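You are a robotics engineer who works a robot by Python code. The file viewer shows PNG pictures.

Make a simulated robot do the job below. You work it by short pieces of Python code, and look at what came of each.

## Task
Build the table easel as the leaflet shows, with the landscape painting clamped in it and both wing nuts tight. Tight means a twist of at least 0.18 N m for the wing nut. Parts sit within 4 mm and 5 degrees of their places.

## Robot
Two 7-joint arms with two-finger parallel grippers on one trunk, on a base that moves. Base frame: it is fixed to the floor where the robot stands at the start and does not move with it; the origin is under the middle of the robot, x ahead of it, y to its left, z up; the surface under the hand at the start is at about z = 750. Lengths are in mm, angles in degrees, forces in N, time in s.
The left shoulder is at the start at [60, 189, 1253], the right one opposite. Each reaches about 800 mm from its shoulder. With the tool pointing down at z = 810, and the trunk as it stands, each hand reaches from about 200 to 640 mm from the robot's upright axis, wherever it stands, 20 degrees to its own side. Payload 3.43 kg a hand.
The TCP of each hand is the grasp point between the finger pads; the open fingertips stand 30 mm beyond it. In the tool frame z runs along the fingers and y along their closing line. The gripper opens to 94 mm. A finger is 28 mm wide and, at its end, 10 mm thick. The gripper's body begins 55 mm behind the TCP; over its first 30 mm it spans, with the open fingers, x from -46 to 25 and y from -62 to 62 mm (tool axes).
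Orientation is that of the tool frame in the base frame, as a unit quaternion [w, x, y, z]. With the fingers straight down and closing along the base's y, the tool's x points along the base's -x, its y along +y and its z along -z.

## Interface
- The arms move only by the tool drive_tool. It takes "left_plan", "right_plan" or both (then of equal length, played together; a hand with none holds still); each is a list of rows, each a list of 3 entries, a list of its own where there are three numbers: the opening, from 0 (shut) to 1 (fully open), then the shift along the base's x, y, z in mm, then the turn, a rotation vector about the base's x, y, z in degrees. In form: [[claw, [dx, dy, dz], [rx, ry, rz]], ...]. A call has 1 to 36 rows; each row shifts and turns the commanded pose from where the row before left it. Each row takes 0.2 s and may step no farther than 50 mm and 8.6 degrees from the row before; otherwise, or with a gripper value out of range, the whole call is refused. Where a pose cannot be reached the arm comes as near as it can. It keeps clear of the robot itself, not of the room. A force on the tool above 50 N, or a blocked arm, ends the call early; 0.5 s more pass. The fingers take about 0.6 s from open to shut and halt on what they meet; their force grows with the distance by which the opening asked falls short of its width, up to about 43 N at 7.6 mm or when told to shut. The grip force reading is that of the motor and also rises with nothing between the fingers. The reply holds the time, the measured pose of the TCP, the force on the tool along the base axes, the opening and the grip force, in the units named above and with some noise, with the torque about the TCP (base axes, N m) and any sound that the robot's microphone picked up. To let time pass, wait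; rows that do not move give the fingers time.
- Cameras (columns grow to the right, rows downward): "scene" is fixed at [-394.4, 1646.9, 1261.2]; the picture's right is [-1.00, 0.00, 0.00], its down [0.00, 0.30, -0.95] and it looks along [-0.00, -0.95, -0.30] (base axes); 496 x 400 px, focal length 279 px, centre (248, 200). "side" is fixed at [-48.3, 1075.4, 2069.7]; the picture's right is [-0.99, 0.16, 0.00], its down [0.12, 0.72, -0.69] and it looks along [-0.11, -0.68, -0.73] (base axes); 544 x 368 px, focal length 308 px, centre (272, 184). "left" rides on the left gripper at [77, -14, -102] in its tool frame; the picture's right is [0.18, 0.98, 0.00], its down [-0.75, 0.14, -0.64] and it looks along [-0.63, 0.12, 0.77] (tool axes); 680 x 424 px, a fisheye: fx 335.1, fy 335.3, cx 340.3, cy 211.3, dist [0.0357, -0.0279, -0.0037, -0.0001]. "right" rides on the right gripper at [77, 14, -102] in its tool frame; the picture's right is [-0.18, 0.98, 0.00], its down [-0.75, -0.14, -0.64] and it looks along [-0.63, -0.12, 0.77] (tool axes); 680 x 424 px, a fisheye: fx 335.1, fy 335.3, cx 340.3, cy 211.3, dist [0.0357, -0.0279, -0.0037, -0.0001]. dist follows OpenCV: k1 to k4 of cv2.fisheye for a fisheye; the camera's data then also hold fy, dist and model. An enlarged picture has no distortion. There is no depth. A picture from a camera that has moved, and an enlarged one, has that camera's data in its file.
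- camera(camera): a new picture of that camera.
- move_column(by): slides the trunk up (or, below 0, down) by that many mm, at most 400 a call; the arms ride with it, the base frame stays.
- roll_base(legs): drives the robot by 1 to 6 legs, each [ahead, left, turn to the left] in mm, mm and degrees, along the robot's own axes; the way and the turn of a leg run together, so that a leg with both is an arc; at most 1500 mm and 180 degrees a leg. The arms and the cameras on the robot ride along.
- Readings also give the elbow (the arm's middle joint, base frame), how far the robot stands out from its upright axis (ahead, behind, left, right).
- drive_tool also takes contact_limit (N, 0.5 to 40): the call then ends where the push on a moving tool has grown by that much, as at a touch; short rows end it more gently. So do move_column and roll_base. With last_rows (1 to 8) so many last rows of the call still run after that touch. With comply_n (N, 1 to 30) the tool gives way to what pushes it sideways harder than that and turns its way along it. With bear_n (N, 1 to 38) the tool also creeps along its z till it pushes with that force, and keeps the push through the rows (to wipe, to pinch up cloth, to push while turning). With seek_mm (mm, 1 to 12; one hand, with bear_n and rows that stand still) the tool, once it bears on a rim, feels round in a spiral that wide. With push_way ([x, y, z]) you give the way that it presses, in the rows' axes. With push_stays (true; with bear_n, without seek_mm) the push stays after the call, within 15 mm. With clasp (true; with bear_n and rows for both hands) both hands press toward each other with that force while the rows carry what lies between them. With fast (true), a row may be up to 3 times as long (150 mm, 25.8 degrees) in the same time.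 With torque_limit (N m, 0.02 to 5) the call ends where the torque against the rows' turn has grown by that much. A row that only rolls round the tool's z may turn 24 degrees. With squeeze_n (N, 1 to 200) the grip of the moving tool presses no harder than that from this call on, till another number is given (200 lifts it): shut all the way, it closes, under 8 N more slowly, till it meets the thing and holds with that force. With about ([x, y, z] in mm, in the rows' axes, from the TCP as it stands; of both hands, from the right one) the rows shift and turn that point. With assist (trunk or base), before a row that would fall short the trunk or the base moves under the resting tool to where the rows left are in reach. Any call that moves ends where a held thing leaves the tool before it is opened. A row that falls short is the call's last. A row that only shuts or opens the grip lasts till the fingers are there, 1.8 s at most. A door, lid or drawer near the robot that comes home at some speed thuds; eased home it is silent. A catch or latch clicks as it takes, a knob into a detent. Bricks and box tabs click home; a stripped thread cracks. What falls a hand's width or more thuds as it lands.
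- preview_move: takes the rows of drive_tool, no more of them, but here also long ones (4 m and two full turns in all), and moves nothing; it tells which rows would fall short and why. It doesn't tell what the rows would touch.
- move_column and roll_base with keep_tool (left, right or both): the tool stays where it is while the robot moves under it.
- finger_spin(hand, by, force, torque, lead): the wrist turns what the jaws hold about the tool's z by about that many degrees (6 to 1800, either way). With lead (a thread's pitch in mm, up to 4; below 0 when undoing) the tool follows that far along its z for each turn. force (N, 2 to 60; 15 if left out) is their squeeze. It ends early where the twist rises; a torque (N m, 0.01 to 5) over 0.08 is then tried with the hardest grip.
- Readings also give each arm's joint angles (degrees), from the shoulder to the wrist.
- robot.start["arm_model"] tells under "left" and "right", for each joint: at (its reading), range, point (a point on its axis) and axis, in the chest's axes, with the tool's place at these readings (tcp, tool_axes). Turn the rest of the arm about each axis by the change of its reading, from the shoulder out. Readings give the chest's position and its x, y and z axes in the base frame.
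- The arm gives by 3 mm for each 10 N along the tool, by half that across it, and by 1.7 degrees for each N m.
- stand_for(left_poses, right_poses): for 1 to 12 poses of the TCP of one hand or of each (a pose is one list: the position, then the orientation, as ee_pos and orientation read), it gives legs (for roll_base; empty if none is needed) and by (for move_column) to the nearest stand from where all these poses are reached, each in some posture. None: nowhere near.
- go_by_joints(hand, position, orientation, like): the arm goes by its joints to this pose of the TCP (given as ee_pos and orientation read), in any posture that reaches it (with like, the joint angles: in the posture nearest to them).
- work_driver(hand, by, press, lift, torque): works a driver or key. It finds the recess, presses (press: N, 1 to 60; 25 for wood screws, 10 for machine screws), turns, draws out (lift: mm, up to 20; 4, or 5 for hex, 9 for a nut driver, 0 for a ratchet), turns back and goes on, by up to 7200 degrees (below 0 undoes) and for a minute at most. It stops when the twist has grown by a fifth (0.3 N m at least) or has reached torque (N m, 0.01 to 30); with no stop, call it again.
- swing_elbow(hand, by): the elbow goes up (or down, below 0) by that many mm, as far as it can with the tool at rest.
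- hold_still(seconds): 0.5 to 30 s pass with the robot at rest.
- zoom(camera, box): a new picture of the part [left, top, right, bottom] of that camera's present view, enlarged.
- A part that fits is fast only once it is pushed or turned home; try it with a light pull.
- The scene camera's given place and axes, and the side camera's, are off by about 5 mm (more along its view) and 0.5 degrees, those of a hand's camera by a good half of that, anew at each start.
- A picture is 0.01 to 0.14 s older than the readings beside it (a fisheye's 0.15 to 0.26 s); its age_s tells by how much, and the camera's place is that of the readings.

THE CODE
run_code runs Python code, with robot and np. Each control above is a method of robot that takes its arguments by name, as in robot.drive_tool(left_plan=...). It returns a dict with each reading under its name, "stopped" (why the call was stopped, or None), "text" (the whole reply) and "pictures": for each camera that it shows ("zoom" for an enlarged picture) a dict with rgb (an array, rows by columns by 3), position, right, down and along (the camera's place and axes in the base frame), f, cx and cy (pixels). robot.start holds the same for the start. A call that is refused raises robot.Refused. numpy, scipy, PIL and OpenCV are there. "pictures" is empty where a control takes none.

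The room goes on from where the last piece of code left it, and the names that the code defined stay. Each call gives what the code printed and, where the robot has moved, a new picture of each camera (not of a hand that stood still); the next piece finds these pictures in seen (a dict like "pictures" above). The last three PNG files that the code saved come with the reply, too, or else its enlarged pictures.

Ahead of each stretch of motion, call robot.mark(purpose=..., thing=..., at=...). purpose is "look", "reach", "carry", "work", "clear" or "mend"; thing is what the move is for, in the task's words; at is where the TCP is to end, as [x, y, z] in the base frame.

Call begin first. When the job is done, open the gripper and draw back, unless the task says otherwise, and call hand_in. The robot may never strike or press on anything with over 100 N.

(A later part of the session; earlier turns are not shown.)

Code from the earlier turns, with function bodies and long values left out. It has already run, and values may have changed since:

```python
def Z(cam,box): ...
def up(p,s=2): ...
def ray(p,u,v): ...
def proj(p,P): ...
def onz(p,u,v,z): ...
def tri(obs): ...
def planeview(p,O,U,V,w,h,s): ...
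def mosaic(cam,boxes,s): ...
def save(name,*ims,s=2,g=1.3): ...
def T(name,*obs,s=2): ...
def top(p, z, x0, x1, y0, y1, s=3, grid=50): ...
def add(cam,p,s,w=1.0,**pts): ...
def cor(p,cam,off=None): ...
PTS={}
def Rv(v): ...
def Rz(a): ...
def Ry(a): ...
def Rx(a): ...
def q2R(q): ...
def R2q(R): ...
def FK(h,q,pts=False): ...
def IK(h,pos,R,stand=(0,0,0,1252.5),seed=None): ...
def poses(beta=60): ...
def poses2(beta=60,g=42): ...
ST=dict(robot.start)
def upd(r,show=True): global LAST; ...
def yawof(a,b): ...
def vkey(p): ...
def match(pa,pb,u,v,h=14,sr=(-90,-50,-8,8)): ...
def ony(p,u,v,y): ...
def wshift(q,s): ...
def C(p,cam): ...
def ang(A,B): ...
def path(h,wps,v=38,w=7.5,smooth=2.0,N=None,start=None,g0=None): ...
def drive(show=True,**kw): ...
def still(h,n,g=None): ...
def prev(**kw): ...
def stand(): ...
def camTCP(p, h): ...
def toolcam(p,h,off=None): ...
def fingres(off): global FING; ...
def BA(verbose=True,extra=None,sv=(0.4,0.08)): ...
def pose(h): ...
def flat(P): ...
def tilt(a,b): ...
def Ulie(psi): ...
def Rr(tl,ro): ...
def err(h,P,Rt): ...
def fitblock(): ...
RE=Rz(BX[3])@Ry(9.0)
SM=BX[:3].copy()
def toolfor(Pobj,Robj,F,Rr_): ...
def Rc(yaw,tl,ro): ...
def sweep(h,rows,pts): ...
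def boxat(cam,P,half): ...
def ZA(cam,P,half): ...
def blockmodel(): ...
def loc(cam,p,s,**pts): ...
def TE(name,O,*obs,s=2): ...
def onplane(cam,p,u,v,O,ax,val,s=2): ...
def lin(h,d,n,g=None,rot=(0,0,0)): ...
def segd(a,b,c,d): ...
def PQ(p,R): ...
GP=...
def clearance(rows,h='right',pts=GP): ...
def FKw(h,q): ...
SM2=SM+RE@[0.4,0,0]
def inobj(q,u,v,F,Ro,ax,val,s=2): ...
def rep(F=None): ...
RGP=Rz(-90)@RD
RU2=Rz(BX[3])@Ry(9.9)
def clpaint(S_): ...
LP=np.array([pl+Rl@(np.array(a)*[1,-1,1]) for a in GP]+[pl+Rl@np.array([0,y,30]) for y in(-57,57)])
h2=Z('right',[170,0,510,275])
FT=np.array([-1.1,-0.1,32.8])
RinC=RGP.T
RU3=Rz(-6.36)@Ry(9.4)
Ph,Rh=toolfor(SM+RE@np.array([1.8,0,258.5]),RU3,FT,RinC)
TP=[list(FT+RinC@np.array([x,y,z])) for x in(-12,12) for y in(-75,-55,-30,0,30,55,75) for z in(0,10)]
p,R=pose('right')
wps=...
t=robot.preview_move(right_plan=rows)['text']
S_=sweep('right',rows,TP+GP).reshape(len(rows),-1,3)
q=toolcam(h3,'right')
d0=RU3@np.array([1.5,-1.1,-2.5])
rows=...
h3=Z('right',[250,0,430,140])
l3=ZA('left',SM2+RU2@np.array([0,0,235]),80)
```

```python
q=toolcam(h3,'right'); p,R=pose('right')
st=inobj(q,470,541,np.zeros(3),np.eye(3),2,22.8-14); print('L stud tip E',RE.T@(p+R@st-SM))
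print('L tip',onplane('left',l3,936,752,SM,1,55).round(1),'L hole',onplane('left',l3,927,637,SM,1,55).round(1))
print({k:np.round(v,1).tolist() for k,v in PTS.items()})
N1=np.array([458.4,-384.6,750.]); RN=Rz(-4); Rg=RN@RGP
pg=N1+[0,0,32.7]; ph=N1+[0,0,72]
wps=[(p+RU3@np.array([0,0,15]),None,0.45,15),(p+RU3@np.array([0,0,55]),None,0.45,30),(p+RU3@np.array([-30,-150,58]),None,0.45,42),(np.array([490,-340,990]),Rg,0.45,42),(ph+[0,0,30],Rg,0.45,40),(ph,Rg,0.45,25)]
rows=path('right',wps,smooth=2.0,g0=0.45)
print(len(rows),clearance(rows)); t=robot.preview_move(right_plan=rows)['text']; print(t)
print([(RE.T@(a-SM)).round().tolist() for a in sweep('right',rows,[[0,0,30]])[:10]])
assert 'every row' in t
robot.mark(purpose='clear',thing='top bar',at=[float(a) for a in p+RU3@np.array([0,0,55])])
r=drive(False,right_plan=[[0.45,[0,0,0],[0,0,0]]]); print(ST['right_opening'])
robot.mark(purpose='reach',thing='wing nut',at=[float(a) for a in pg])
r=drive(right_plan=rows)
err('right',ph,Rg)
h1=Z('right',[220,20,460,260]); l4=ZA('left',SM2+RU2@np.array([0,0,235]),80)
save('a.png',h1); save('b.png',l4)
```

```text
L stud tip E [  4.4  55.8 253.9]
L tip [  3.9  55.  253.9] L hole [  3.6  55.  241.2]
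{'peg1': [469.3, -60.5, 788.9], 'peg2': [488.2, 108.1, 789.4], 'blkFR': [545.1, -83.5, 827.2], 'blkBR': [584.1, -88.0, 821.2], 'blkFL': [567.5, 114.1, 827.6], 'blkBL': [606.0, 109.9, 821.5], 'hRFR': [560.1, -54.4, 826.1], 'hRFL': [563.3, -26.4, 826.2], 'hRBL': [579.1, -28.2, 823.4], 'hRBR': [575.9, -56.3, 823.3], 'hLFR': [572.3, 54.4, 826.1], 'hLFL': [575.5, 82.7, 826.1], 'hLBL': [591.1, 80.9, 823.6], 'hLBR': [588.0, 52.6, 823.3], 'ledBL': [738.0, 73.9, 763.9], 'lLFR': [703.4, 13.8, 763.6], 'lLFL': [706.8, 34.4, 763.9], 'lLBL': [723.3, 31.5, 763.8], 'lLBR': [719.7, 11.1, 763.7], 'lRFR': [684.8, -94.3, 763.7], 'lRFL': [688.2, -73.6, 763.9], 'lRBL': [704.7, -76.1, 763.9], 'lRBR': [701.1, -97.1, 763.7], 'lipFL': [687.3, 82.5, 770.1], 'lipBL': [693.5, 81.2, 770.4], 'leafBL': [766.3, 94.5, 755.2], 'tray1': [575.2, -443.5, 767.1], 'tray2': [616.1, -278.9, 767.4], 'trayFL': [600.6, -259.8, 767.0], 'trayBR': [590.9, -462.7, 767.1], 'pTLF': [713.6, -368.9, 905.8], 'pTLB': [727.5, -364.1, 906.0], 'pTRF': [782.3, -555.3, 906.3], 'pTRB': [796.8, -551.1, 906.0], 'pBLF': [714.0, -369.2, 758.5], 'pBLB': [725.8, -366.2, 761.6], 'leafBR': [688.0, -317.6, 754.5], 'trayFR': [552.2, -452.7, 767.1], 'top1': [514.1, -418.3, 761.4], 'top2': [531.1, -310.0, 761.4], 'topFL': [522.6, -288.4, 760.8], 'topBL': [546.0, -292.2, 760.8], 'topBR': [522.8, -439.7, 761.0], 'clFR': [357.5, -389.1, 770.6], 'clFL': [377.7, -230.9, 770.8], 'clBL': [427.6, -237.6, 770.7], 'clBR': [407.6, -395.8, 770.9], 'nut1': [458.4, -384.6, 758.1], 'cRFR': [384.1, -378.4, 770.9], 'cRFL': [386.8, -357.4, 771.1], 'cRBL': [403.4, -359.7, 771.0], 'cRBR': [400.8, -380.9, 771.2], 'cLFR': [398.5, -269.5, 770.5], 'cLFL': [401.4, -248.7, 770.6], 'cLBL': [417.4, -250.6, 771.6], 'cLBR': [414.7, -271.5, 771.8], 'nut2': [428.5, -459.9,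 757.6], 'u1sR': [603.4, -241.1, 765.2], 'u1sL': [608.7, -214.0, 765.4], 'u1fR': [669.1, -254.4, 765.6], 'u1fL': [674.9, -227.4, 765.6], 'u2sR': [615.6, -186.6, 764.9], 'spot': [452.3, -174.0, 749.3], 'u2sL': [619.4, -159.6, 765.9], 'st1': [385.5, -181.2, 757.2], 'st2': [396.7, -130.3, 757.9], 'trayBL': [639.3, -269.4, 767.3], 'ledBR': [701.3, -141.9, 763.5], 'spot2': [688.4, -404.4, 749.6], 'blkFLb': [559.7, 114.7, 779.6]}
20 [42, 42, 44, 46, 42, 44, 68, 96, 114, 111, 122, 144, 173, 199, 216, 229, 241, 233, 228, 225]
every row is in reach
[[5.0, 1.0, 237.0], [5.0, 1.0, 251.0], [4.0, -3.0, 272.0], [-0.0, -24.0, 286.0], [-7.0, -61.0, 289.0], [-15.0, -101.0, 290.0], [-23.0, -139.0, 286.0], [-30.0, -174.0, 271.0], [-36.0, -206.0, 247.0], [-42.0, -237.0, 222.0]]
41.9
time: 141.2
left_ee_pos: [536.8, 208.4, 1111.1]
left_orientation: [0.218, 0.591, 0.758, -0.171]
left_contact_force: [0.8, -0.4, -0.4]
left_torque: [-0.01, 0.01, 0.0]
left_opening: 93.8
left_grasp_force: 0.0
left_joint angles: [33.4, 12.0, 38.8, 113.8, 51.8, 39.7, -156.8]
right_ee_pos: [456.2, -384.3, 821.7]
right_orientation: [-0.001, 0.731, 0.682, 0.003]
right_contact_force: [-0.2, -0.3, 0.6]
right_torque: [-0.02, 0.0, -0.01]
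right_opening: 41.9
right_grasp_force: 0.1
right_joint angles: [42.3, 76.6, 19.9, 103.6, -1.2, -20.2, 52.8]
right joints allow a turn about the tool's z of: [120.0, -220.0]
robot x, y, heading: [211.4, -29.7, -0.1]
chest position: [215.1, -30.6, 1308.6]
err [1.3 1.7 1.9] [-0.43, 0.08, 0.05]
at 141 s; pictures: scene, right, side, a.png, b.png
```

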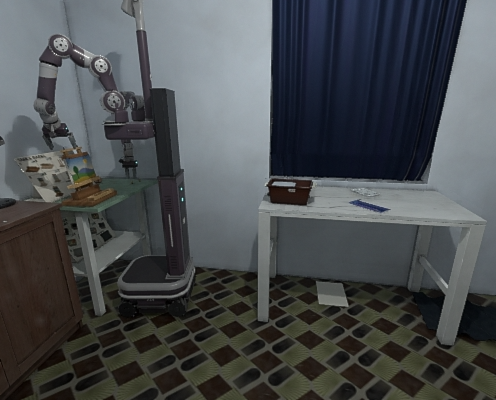

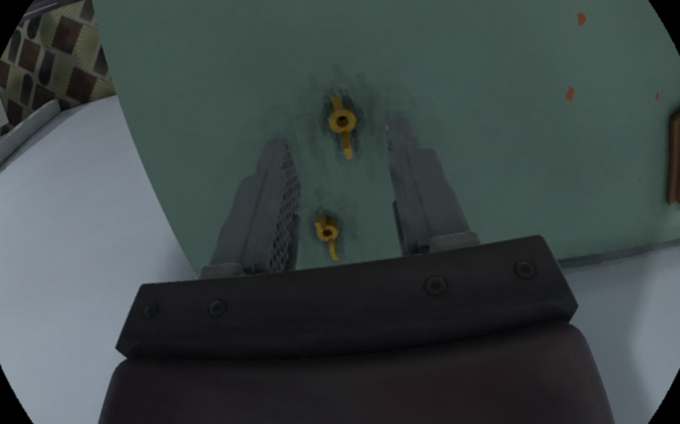

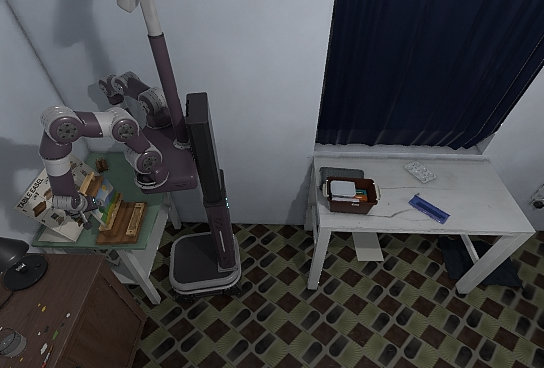

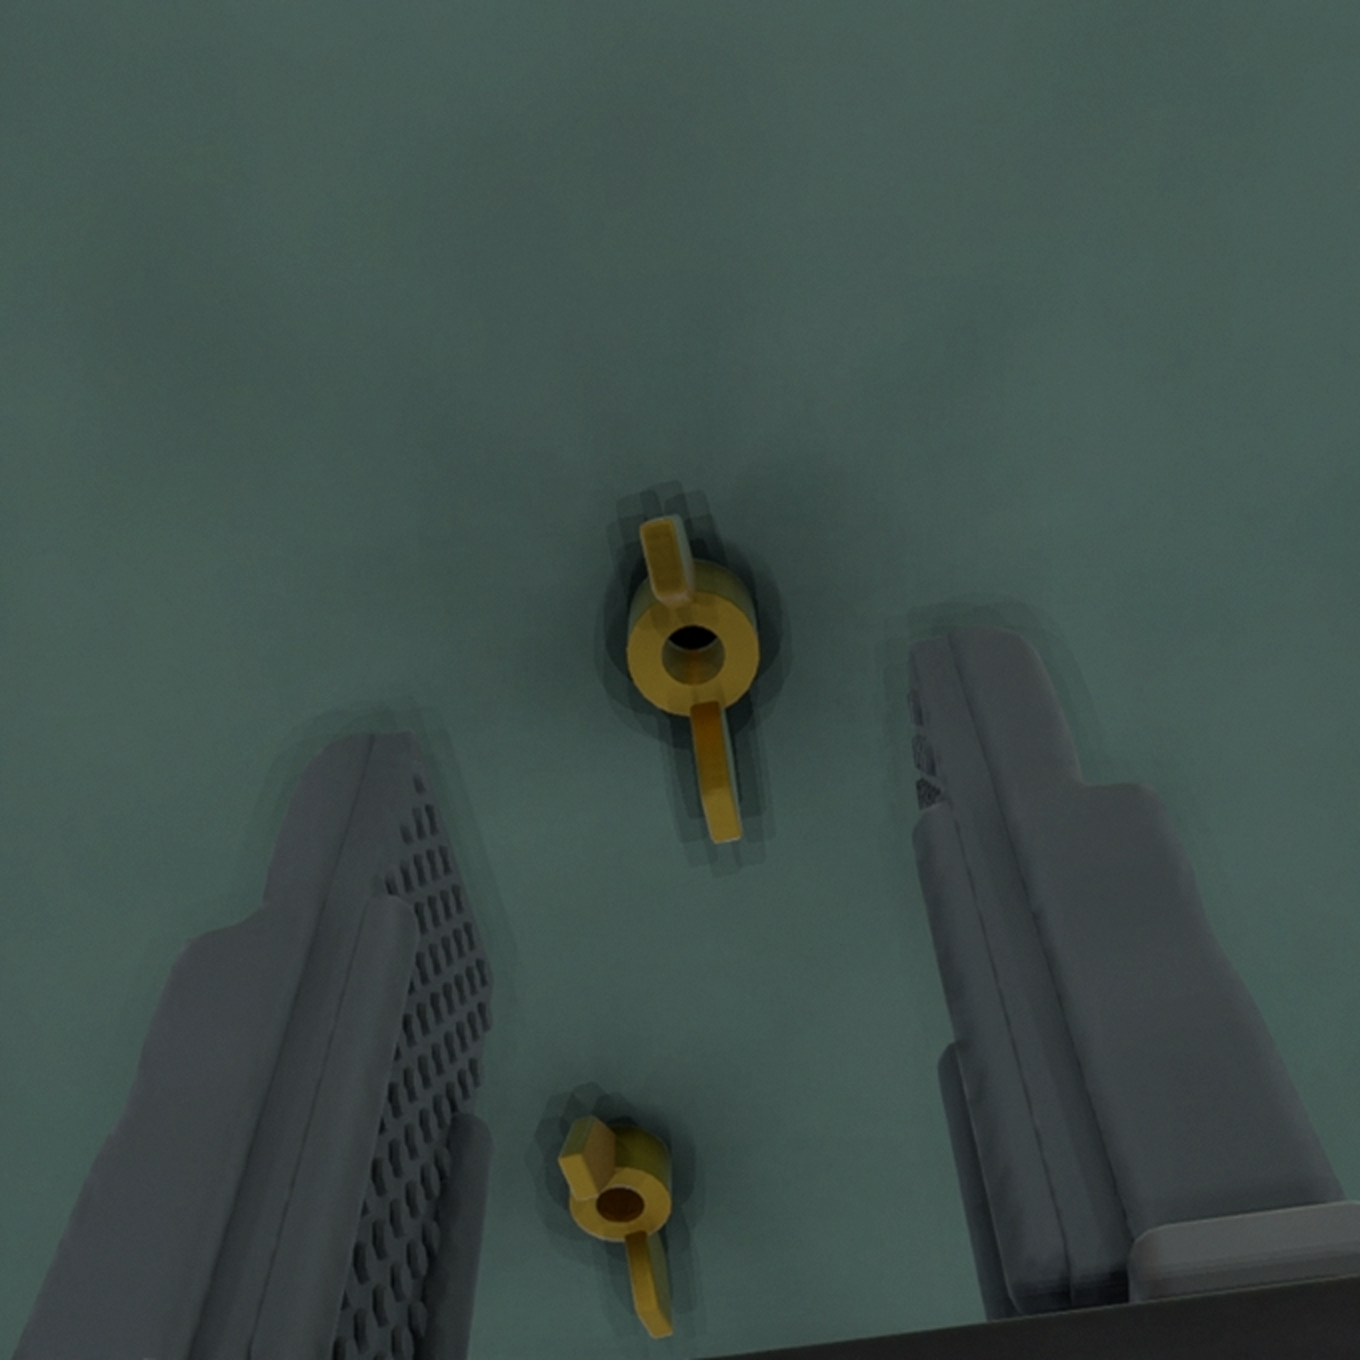

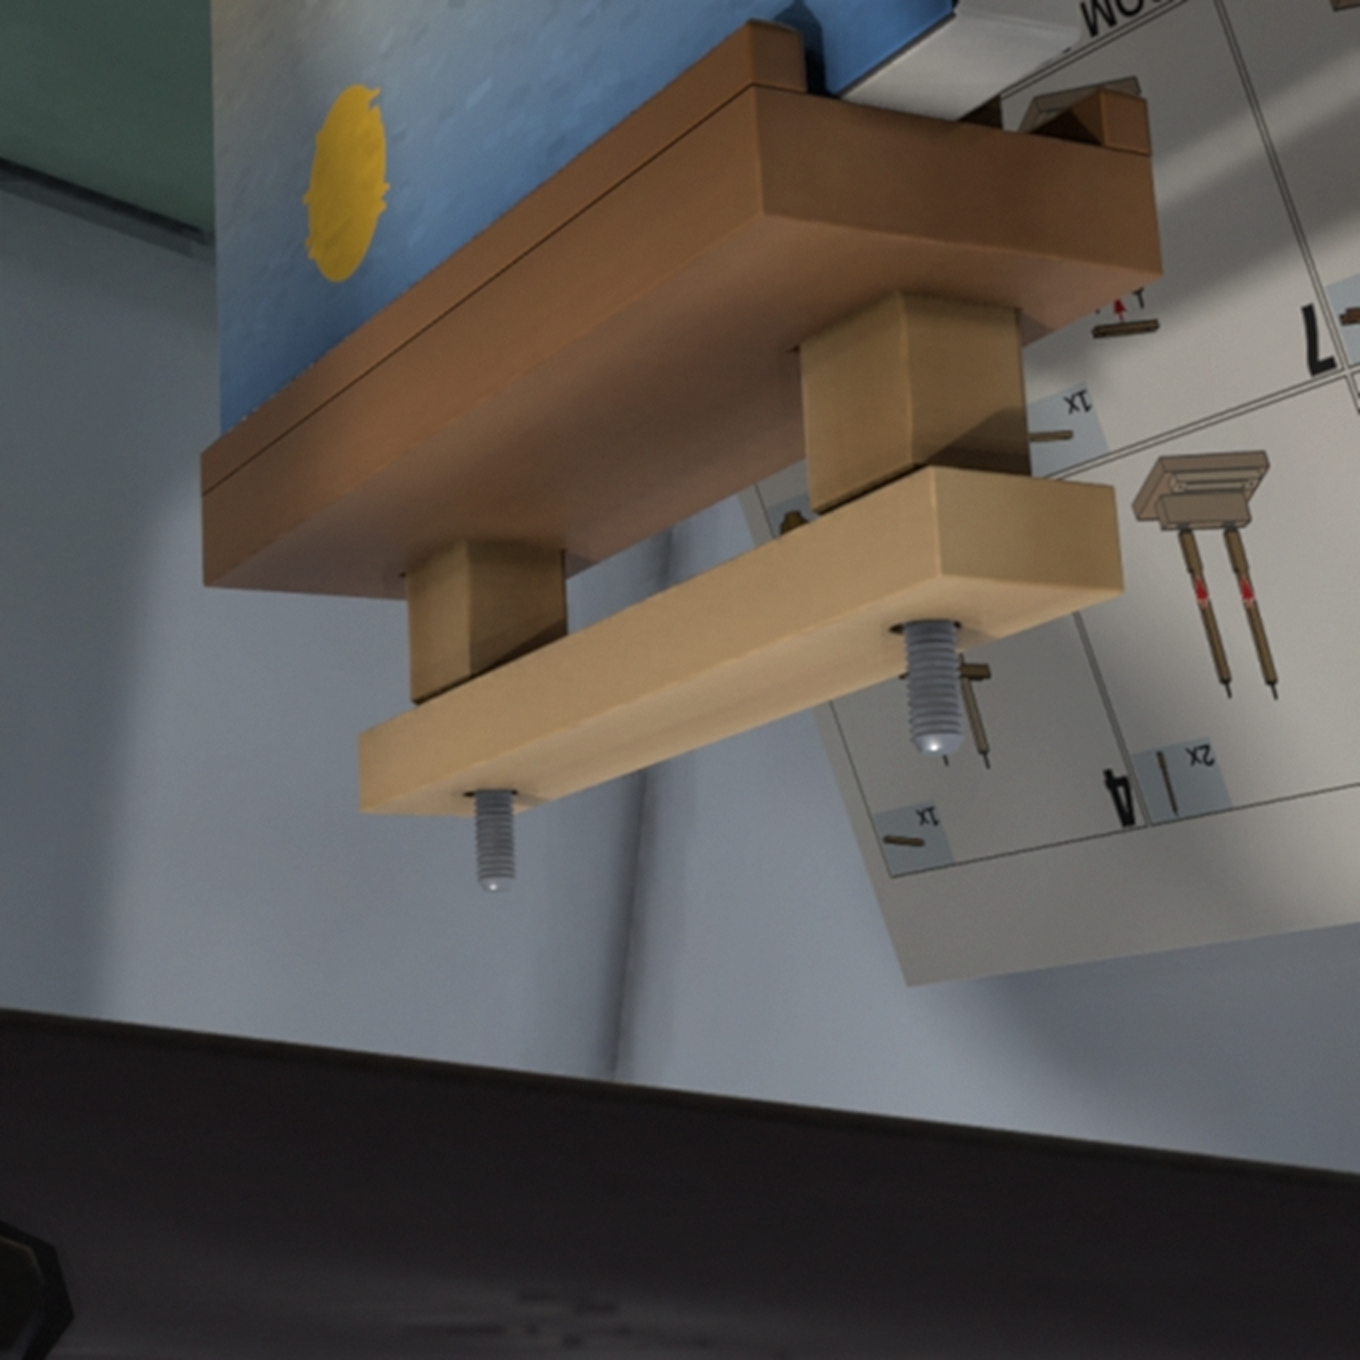

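```python
c=cor(h1,'right'); c2=cor(h2,'right')
X,e=tri([(c,693/2,654/2),(c2,357/2,1051/2)]); print('nut1 tri',X,e)
for z in(758,759,760):
    a=np.array(onz(c,693/2,654/2,z)); print(z,a,'outer',np.linalg.norm(np.array(onz(c,627/2,660/2,z))-onz(c,759/2,648/2,z)),'hole',np.linalg.norm(np.array(onz(c,662/2,656/2,z))-onz(c,724/2,652/2,z)), 'nut2',np.array(onz(c,620/2,1203/2,z)))
print('hole bottom far edge',onz(c,693/2,649/2,750),'outer bottom near edge',onz(c,693/2,558/2,750))
for z in (764,767,770):
    print(z,'far tip',np.round(onz(c,727/2,840/2,z),1),'near tip',np.round(onz(c,659/2,521/2,z),1), 'n2 far',np.round(onz(c,662/2,1335/2,z),1),'n2 near',np.round(onz(c,571/2,1157/2,z),1))
X,e=tri([(c,643/2,524/2),(c2,277/2,1018/2)]); print('near wing tip',X,e)
X,e=tri([(c,659/2,597/2),(c2,298/2,1047/2)]); print('near wing top',X,e)
print('L tip',onplane('left',l4,936,746,SM,1,55.5).round(1),'L hole',onplane('left',l4,927,628,SM,1,55.5).round(1))
print('R tip',onplane('left',l4,496,886,SM,1,-54.5).round(1),'R hole',onplane('left',l4,491,794,SM,1,-54.5).round(1))
```

```text
nut1 tri [ 458.5 -384.8  756.7] [0.1669979833534058, 0.1669979833535441]
758 [ 458.7 -384.4  758. ] outer 13.998521730202103 hole 6.5614202480361845 nut2 [ 429.4 -458.5  758. ]
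759 [ 458.8 -384.   759. ] outer 13.912362608993996 hole 6.521035540754694 nut2 [ 429.7 -457.7  759. ]
760 [ 458.9 -383.5  760. ] outer 13.826203487785946 hole 6.480650833473248 nut2 [ 430.  -456.8  760. ]
hole bottom far edge [ 458.  -387.3  750. ] outer bottom near edge [ 460.6 -377.4  750. ]
764 far tip [ 457.5 -403.7  764. ] near tip [ 459.5 -367.8  764. ] n2 far [ 429.8 -479.2  764. ] n2 near [ 427.2 -443.8  764. ]
767 far tip [ 457.9 -402.   767. ] near tip [ 459.7 -366.8  767. ] n2 far [ 430.7 -476.1  767. ] n2 near [ 428.2 -441.3  767. ]
770 far tip [ 458.2 -400.3  770. ] near tip [ 460.  -365.7  770. ] n2 far [ 431.5 -472.9  770. ] n2 near [ 429.1 -438.8  770. ]
near wing tip [ 458.3 -366.9  767.2] [0.27432459138907317, 0.2743245913889488]
near wing top [ 457.7 -373.8  766.7] [0.2689057825954737, 0.2689057825952739]
L tip [  2.7  55.5 253.4] L hole [  2.4  55.5 240.5]
R tip [  4.1 -54.5 253.4] R hole [  3.6 -54.5 240.2]
at 141 s; pictures: none, as the robot has not moved
```

```python
N1=np.array([458.6,-384.5,750.]); RN=Rz(-2.9); Rg=RN@RGP
pg=N1+[0,0,33.0]
P0=np.mean([pose('right')[0] for _ in range(3)],0); print(P0, camTCP(h1,'right')[0])
rows=path('right',[(pg+[0,0,8],Rg,0.3,18),(pg,Rg,0.3,6)],smooth=1.5)
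r=drive(right_plan=rows)
p,R=err('right',pg,Rg)
h2=Z('right',[270,90,410,230]); save('a.png',h2)
```

```text
[ 457.1 -386.3  820.1] [ 457.1 -386.3  820.1]
time: 142.8
left_ee_pos: [536.8, 208.4, 1111.1]
left_orientation: [0.218, 0.591, 0.758, -0.171]
left_contact_force: [0.2, -0.3, -0.4]
left_torque: [-0.02, 0.01, 0.0]
left_opening: 93.8
left_grasp_force: 0.0
left_joint angles: [33.4, 12.0, 38.8, 113.8, 51.8, 39.7, -156.8]
right_ee_pos: [459.3, -382.0, 783.8]
right_orientation: [0.001, 0.724, 0.689, 0.0]
right_contact_force: [0.7, -0.4, 0.1]
right_torque: [0.0, -0.02, -0.03]
right_opening: 28.4
right_grasp_force: 0.0
right_joint angles: [41.4, 83.5, 19.5, 96.4, -0.2, -19.6, 51.5]
right joints allow a turn about the tool's z of: [120.0, -220.0]
robot x, y, heading: [211.4, -29.7, -0.1]
chest position: [215.1, -30.7, 1308.6]
err [-0.1 -2.   0.4] [-0.16, -0.08, -0.29]
at 143 s; pictures: scene, right, side, a.png
```

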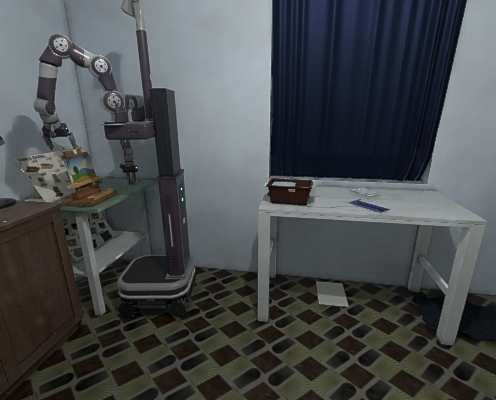

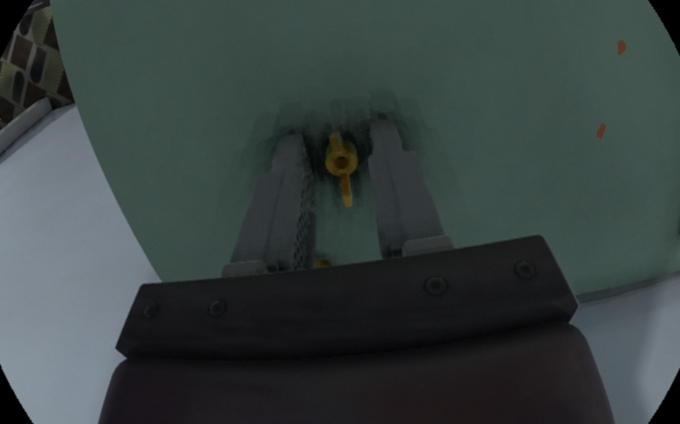

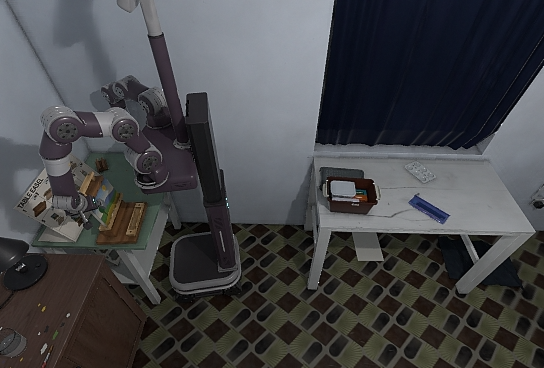

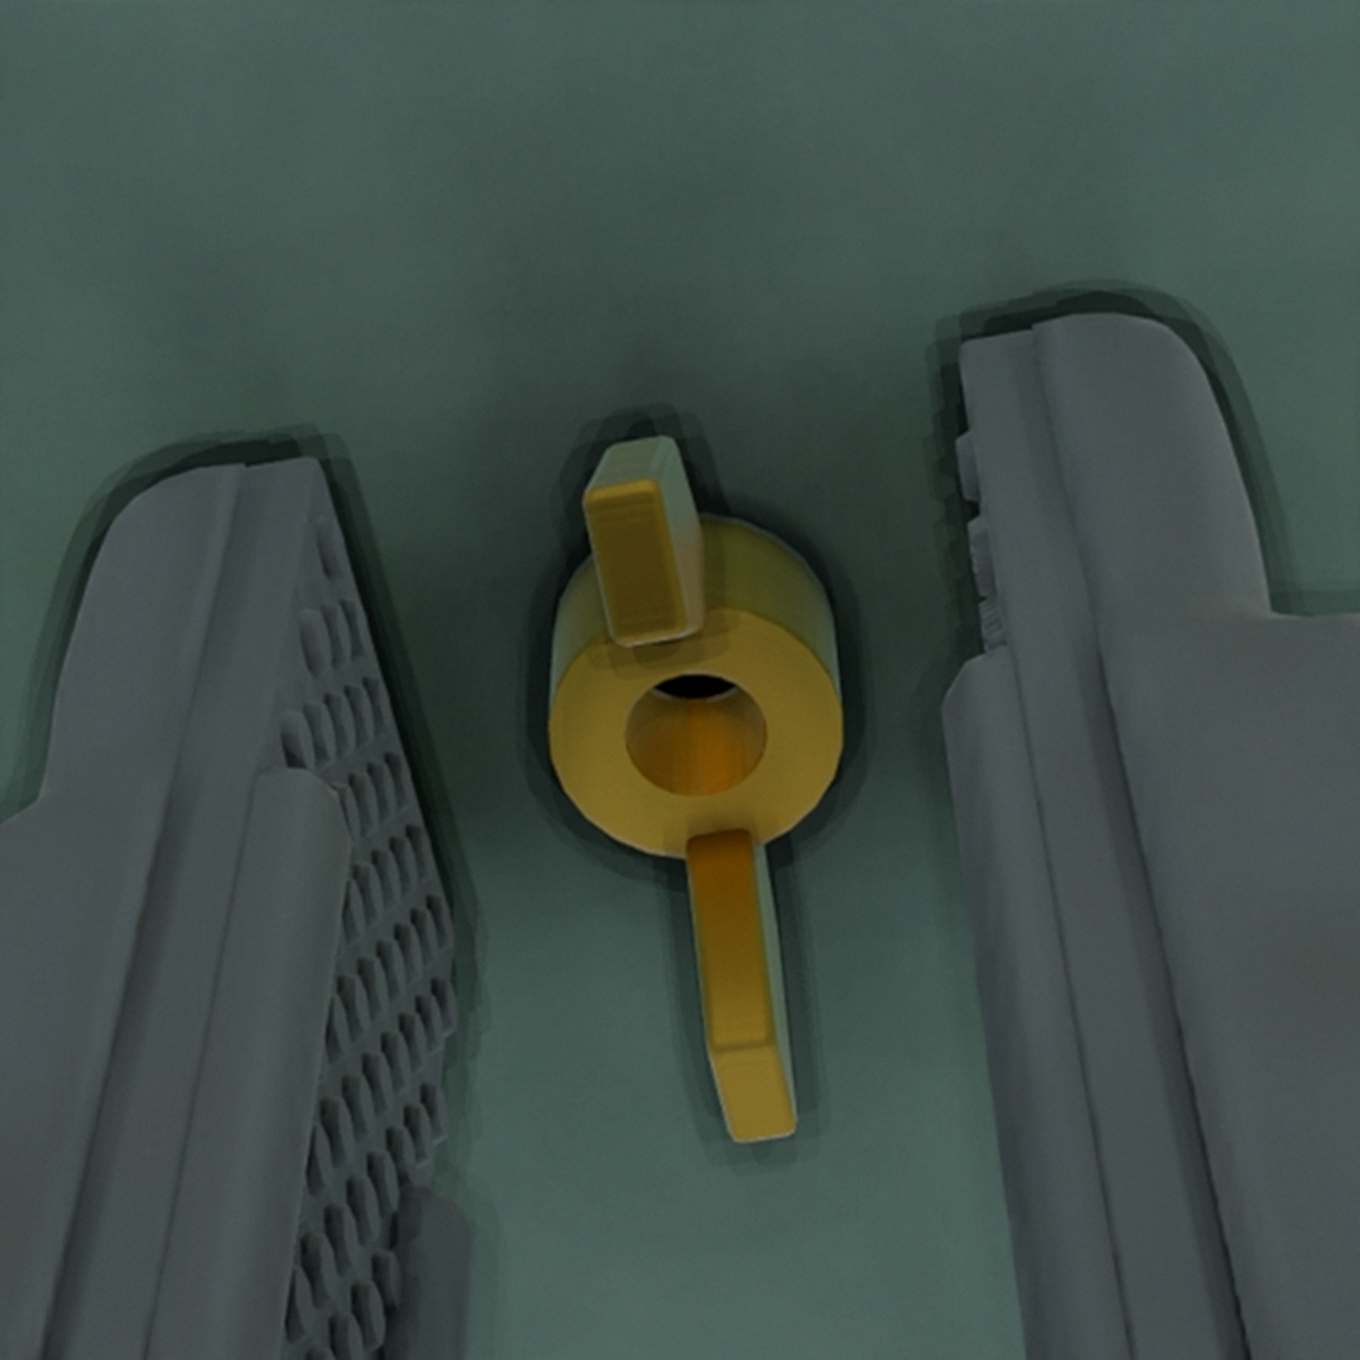

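```python
q=toolcam(h2,'right'); I3=np.eye(3); O3=np.zeros(3)
for z in(24,25,26):
    print(z,'hole',inobj(q,696,735,O3,I3,2,z).round(2),'dia',np.linalg.norm(inobj(q,549,735,O3,I3,2,z)-inobj(q,843,725,O3,I3,2,z)).round(2))
for z in(32,33,34): print(z,'bottom near edge',inobj(q,690,515,O3,I3,2,z).round(2),'hole far bottom',inobj(q,697,701,O3,I3,2,z).round(2))
print('finger corners',inobj(q,315,458,O3,I3,2,30).round(1),inobj(q,455,945,O3,I3,2,30).round(1),inobj(q,962,343,O3,I3,2,30).round(1))
for z in(14,16,18): print(z,'tips',inobj(q,620,487,O3,I3,2,z).round(1),inobj(q,765,1137,O3,I3,2,z).round(1))
```

```text
24 hole [-0.5  0.1 24. ] dia 13.71
25 hole [-1.1  0.  25. ] dia 13.82
26 hole [-1.7 -0.1 26. ] dia 13.93
32 bottom near edge [ 6.6  1.2 32. ] hole far bottom [-3.4 -0.3 32. ]
33 bottom near edge [ 6.1  1.1 33. ] hole far bottom [-4.  -0.4 33. ]
34 bottom near edge [ 5.6  1.  34. ] hole far bottom [-4.6 -0.5 34. ]
finger corners [ 13.7 -15.   30. ] [-14.1 -15.   30. ] [13.7 14.9 30. ]
14 tips [17.6  0.2 14. ] [-16.8   0.3  14. ]
16 tips [16.6 -0.  16. ] [-18.4   0.1  16. ]
18 tips [15.6 -0.2 18. ] [-20.   -0.1  18. ]
at 143 s; pictures: none, as the robot has not moved
```

```python
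p,R=pose('right')
d=R@np.array([-1.0,0,0.7])
r=drive(right_plan=[[0.26,[float(a) for a in d],[0,0,0]],[0.24,[0,0,0],[0,0,0]],[0.0,[0,0,0],[0,0,0]]]+still('right',2,0.0),squeeze_n=25)
p,R=err('right',pg,Rg)
h2=Z('right',[270,90,410,230]); save('a.png',h2)
```

```text
time: 144.4
left_ee_pos: [536.9, 208.3, 1111.1]
left_orientation: [0.218, 0.591, 0.758, -0.171]
left_contact_force: [-1.0, -0.1, -1.2]
left_mean force: [0.37, -0.12, -0.2]
left_torque: [0.01, -0.02, 0.0]
left_opening: 93.8
left_grasp_force: 0.1
left_joint angles: [33.4, 12.0, 38.8, 113.8, 51.8, 39.7, -156.8]
right_ee_pos: [457.9, -385.2, 783.7]
right_orientation: [0.002, 0.723, 0.69, 0.0]
right_contact_force: [0.0, -0.2, 0.6]
right_mean force: [0.03, 0.31, 0.12]
right_torque: [0.02, -0.02, -0.03]
right_opening: 13.0
right_grasp_force: 25.8
right_joint angles: [41.6, 83.6, 19.6, 96.2, 0.1, -19.7, 50.9]
right joints allow a turn about the tool's z of: [120.0, -220.0]
robot x, y, heading: [211.4, -29.7, -0.1]
chest position: [215.2, -30.8, 1308.6]
err [-0.4 -0.1  0.3] [0.07, 0.01, -0.17]
at 144 s; pictures: scene, right, side, a.png
```

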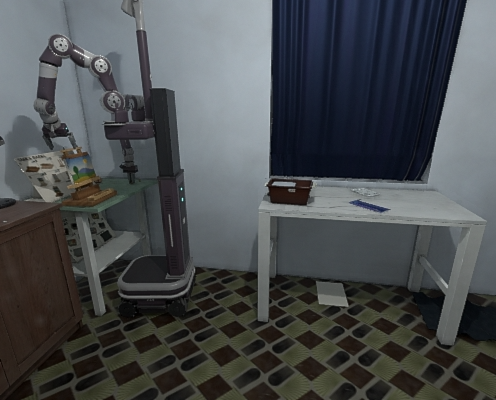

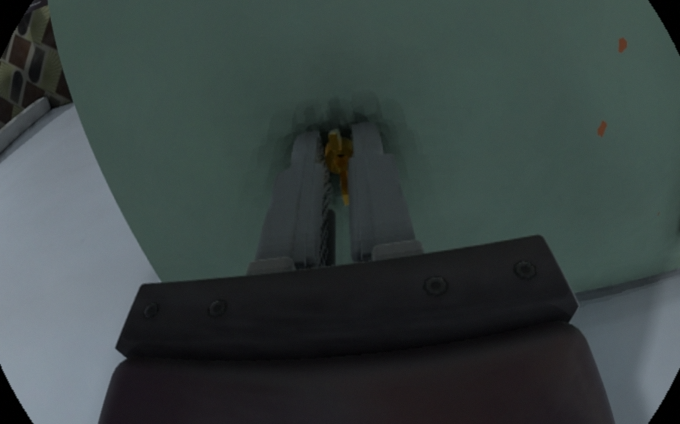

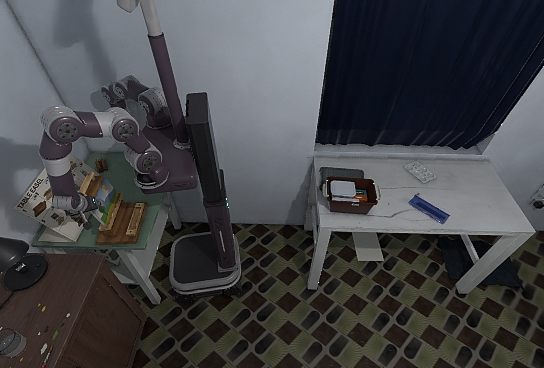

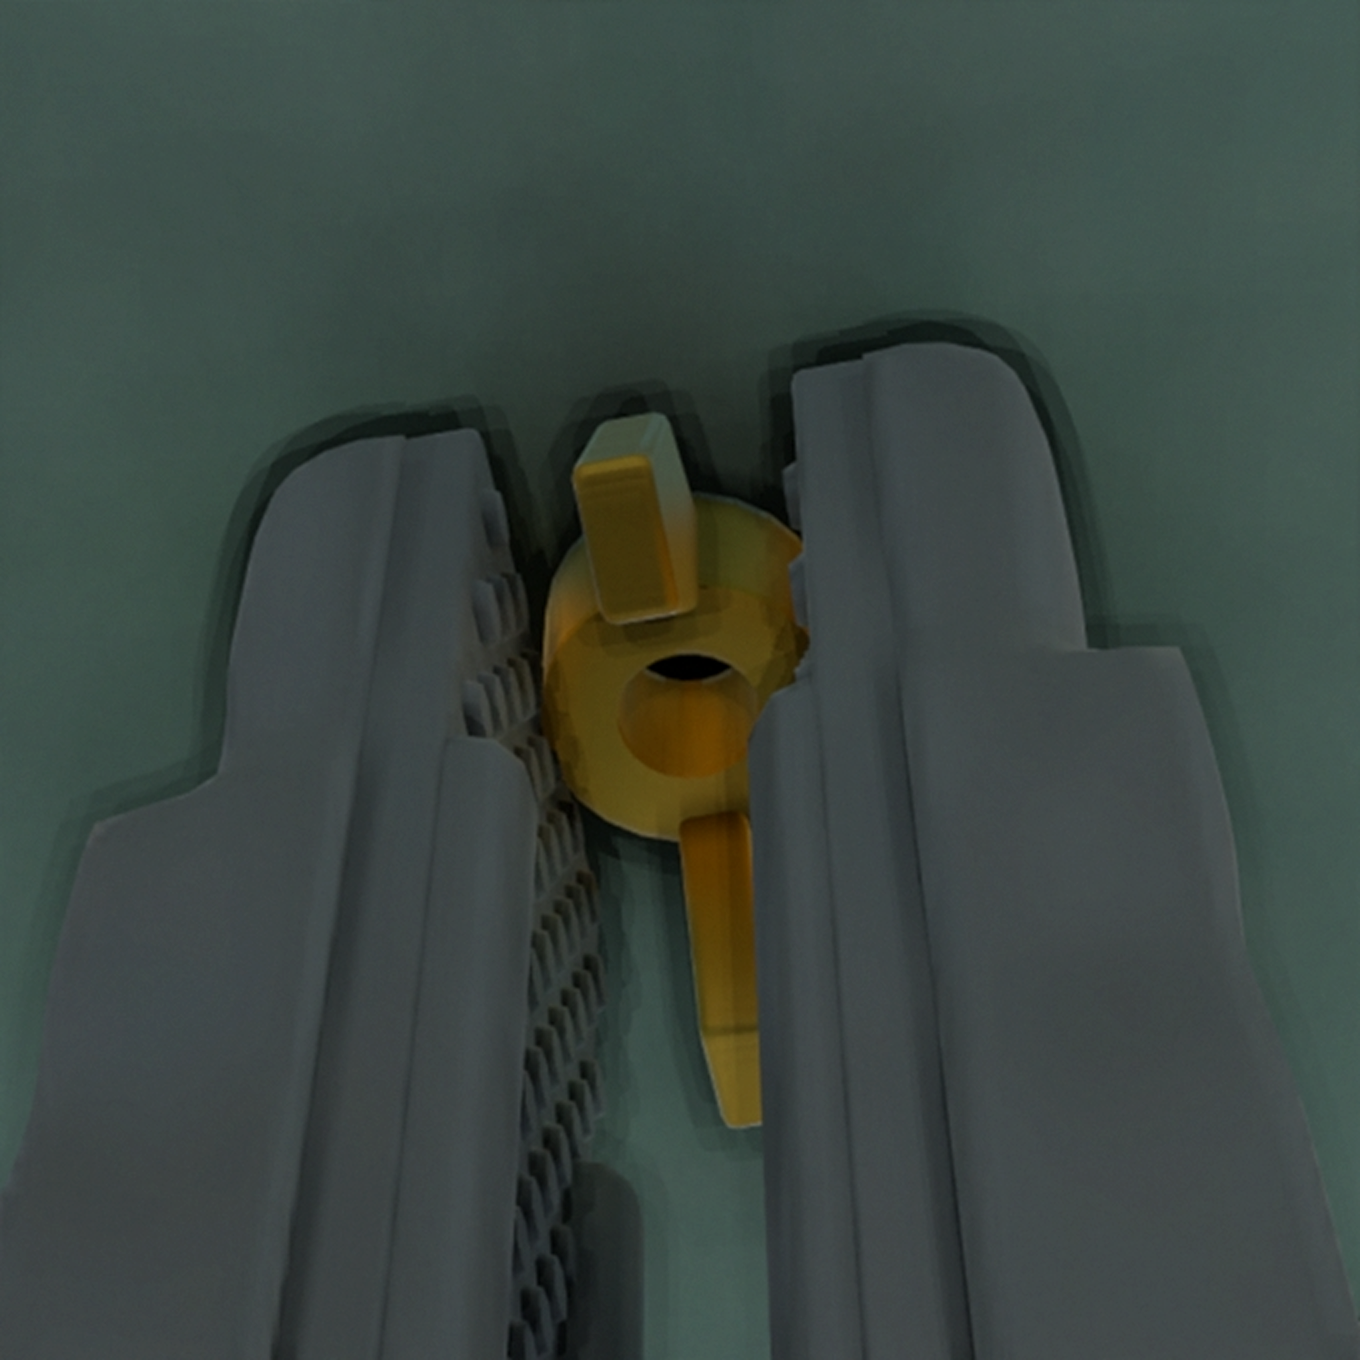

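```python
q=toolcam(h2,'right')
for z in(25,25.5): print(z,'hole',inobj(q,687,716,O3,I3,2,z).round(2))
print('bottom near edge',inobj(q,683,491,O3,I3,2,33).round(2),'hole far bottom',inobj(q,688,682,O3,I3,2,33).round(2))
FN=np.array([0.0,0,33.0])
RS=Rz(-6.36)@Ry(9.8)
def Rn(phi): return RS@Rz(phi)@RGP
TL=SM+RE@np.array([3.6,55.6,253.7]); TR=SM+RE@np.array([4.6,-54.4,253.7]); AX=RS[:,2]
Ph=TL+AX*(33+6)
p,R=pose('right')
wps=[(p+[0,0,40],None,0,22),(np.array([480,-300,1000]),Rz(80)@RGP,0,42),(Ph+np.array([-35,-170,35]),Rn(170),0,42),(Ph+AX*22+RS@[0,-10,0],Rn(262),0,32),(Ph,Rn(270),0,10)]
rows=path('right',wps,w=8.3,smooth=2.0)
print(len(rows),clearance(rows,pts=GP+[[0,0,33],[14,0,33],[-14,0,33]])); t=robot.preview_move(right_plan=rows[:36])['text']; print(t)
print(max(np.linalg.norm(r_[2]) for r_ in rows))
S_=sweep('right',rows,GP).reshape(len(rows),-1,3); print(clpaint(S_)); print([round(np.linalg.norm(s[:,None]-LP[None],axis=2).min()) for s in S_])
print(S_[:,:,1].min(1).round())
```

```text
25 hole [ 0.  -0.2 25. ]
25.5 hole [-0.3 -0.3 25.5]
bottom near edge [ 7.4  1.  33. ] hole far bottom [-2.9 -0.6 33. ]
38 [215, 219, 222, 223, 227, 234, 239, 233, 228, 226, 224, 216, 198, 176, 153, 132, 116, 105, 101, 98, 84, 67, 54, 45, 37, 34, 33, 31, 31, 33, 33, 31, 30, 26, 21, 13, 6, 4]
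every row is in reach
8.173303079089452
[211, 211, 208, 203, 199, 199, 201, 206, 197, 191, 186, 180, 164, 147, 131, 121, 106, 92, 82, 79, 82, 91, 100, 104, 104, 103, 101, 99, 97, 96, 95, 94, 93, 92, 87, 79, 72, 70]
[495, 489, 478, 464, 449, 438, 430, 424, 422, 422, 425, 416, 405, 391, 369, 346, 326, 307, 291, 278, 267, 258, 248, 239, 232, 226, 219, 198, 178, 159, 141, 125, 111, 98, 91, 87, 85, 84]
[-435. -435. -431. -428. -427. -425. -421. -416. -410. -402. -392. -381. -366. -345. -328. -311. -294. -274. -258. -248. -237. -224. -210. -196. -182. -171.
 -159. -145. -129. -111.  -91.  -69.  -45.  -23.  -13.   -7.   -4.   -2.]
(h, pos, R, stand=(0, 0, 0, 1252.5), seed=None)
at 144 s; pictures: scene, side
```

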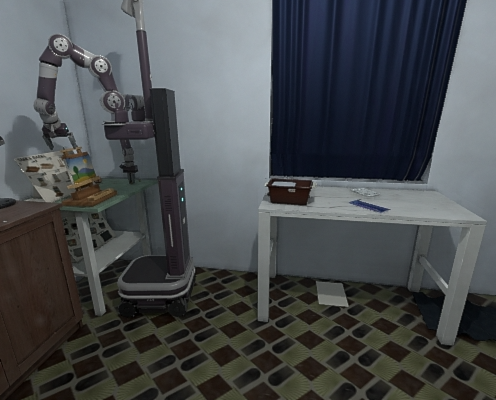

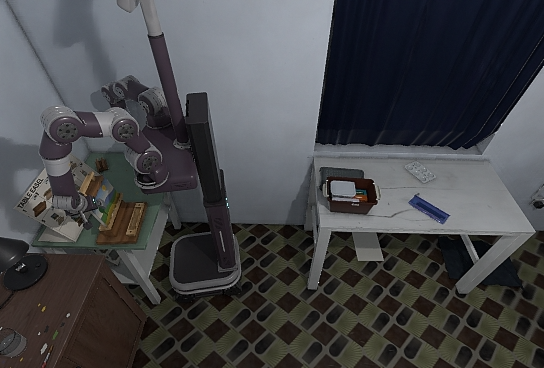

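```python
FN=np.array([0.2,-0.1,33.0])
wps=[(p+[0,0,12],None,0,14),(p+[0,3,60],Rz(10)@RGP,0,35),(np.array([480,-300,1000]),Rz(85)@RGP,0,42),(Ph+np.array([-35,-170,35]),Rn(175),0,42),(Ph+AX*22+RS@[0,-8,0],Rn(252),0,32),(Ph,Rn(265),0,10)]
rows=path('right',wps,w=8.5,smooth=2.0)
print(len(rows),clearance(rows,pts=GP+[[0,0,33],[14,0,33],[-14,0,33]])); t=robot.preview_move(right_plan=rows[:36])['text']; print(t)
assert len(rows)<=36 and 'every row' in t
robot.mark(purpose='carry',thing='wing nut',at=[float(a) for a in TL+AX*33])
r=drive(right_plan=rows)
err('right',Ph,Rn(265)); rep(FN)
h3=Z('right',[270,70,410,210]); l3=ZA('left',TL+AX*5,35)
save('a.png',h3); save('b.png',l3)
```

```text
35 [215, 217, 224, 231, 238, 247, 238, 232, 229, 228, 219, 202, 182, 160, 139, 122, 111, 105, 104, 90, 70, 55, 45, 36, 34, 32, 31, 34, 32, 30, 26, 21, 13, 6, 4]
every row is in reach
time: 153.3
left_ee_pos: [536.8, 209.0, 1111.5]
left_orientation: [0.218, 0.591, 0.758, -0.171]
left_contact_force: [0.0, -0.1, -0.4]
left_torque: [0.01, 0.03, -0.01]
left_opening: 93.8
left_grasp_force: 0.1
left_joint angles: [33.4, 9.3, 51.0, 105.1, 52.6, 39.3, -157.8]
right_ee_pos: [631.6, 63.6, 1113.1]
right_orientation: [0.001, 0.991, -0.1, -0.089]
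right_contact_force: [0.3, -0.5, 0.0]
right_torque: [0.01, 0.01, 0.01]
right_opening: 13.0
right_grasp_force: 26.3
right_joint angles: [-35.2, 38.6, 32.3, 62.4, 8.0, 54.6, -138.3]
right joints allow a turn about the tool's z of: [310.0, -30.0]
robot x, y, heading: [211.4, -29.7, -0.1]
chest position: [214.0, -28.5, 1333.9]
err [ 0.4 -0.1  0.4] [0.13, -0.23, 0.08]
obj [  3.5  55.6 259.3] F [ 0.3 -0.5  0.1] T(Ncm) [0.7 1.1 1.1]
at 153 s; pictures: scene, right, side, a.png, b.png
```

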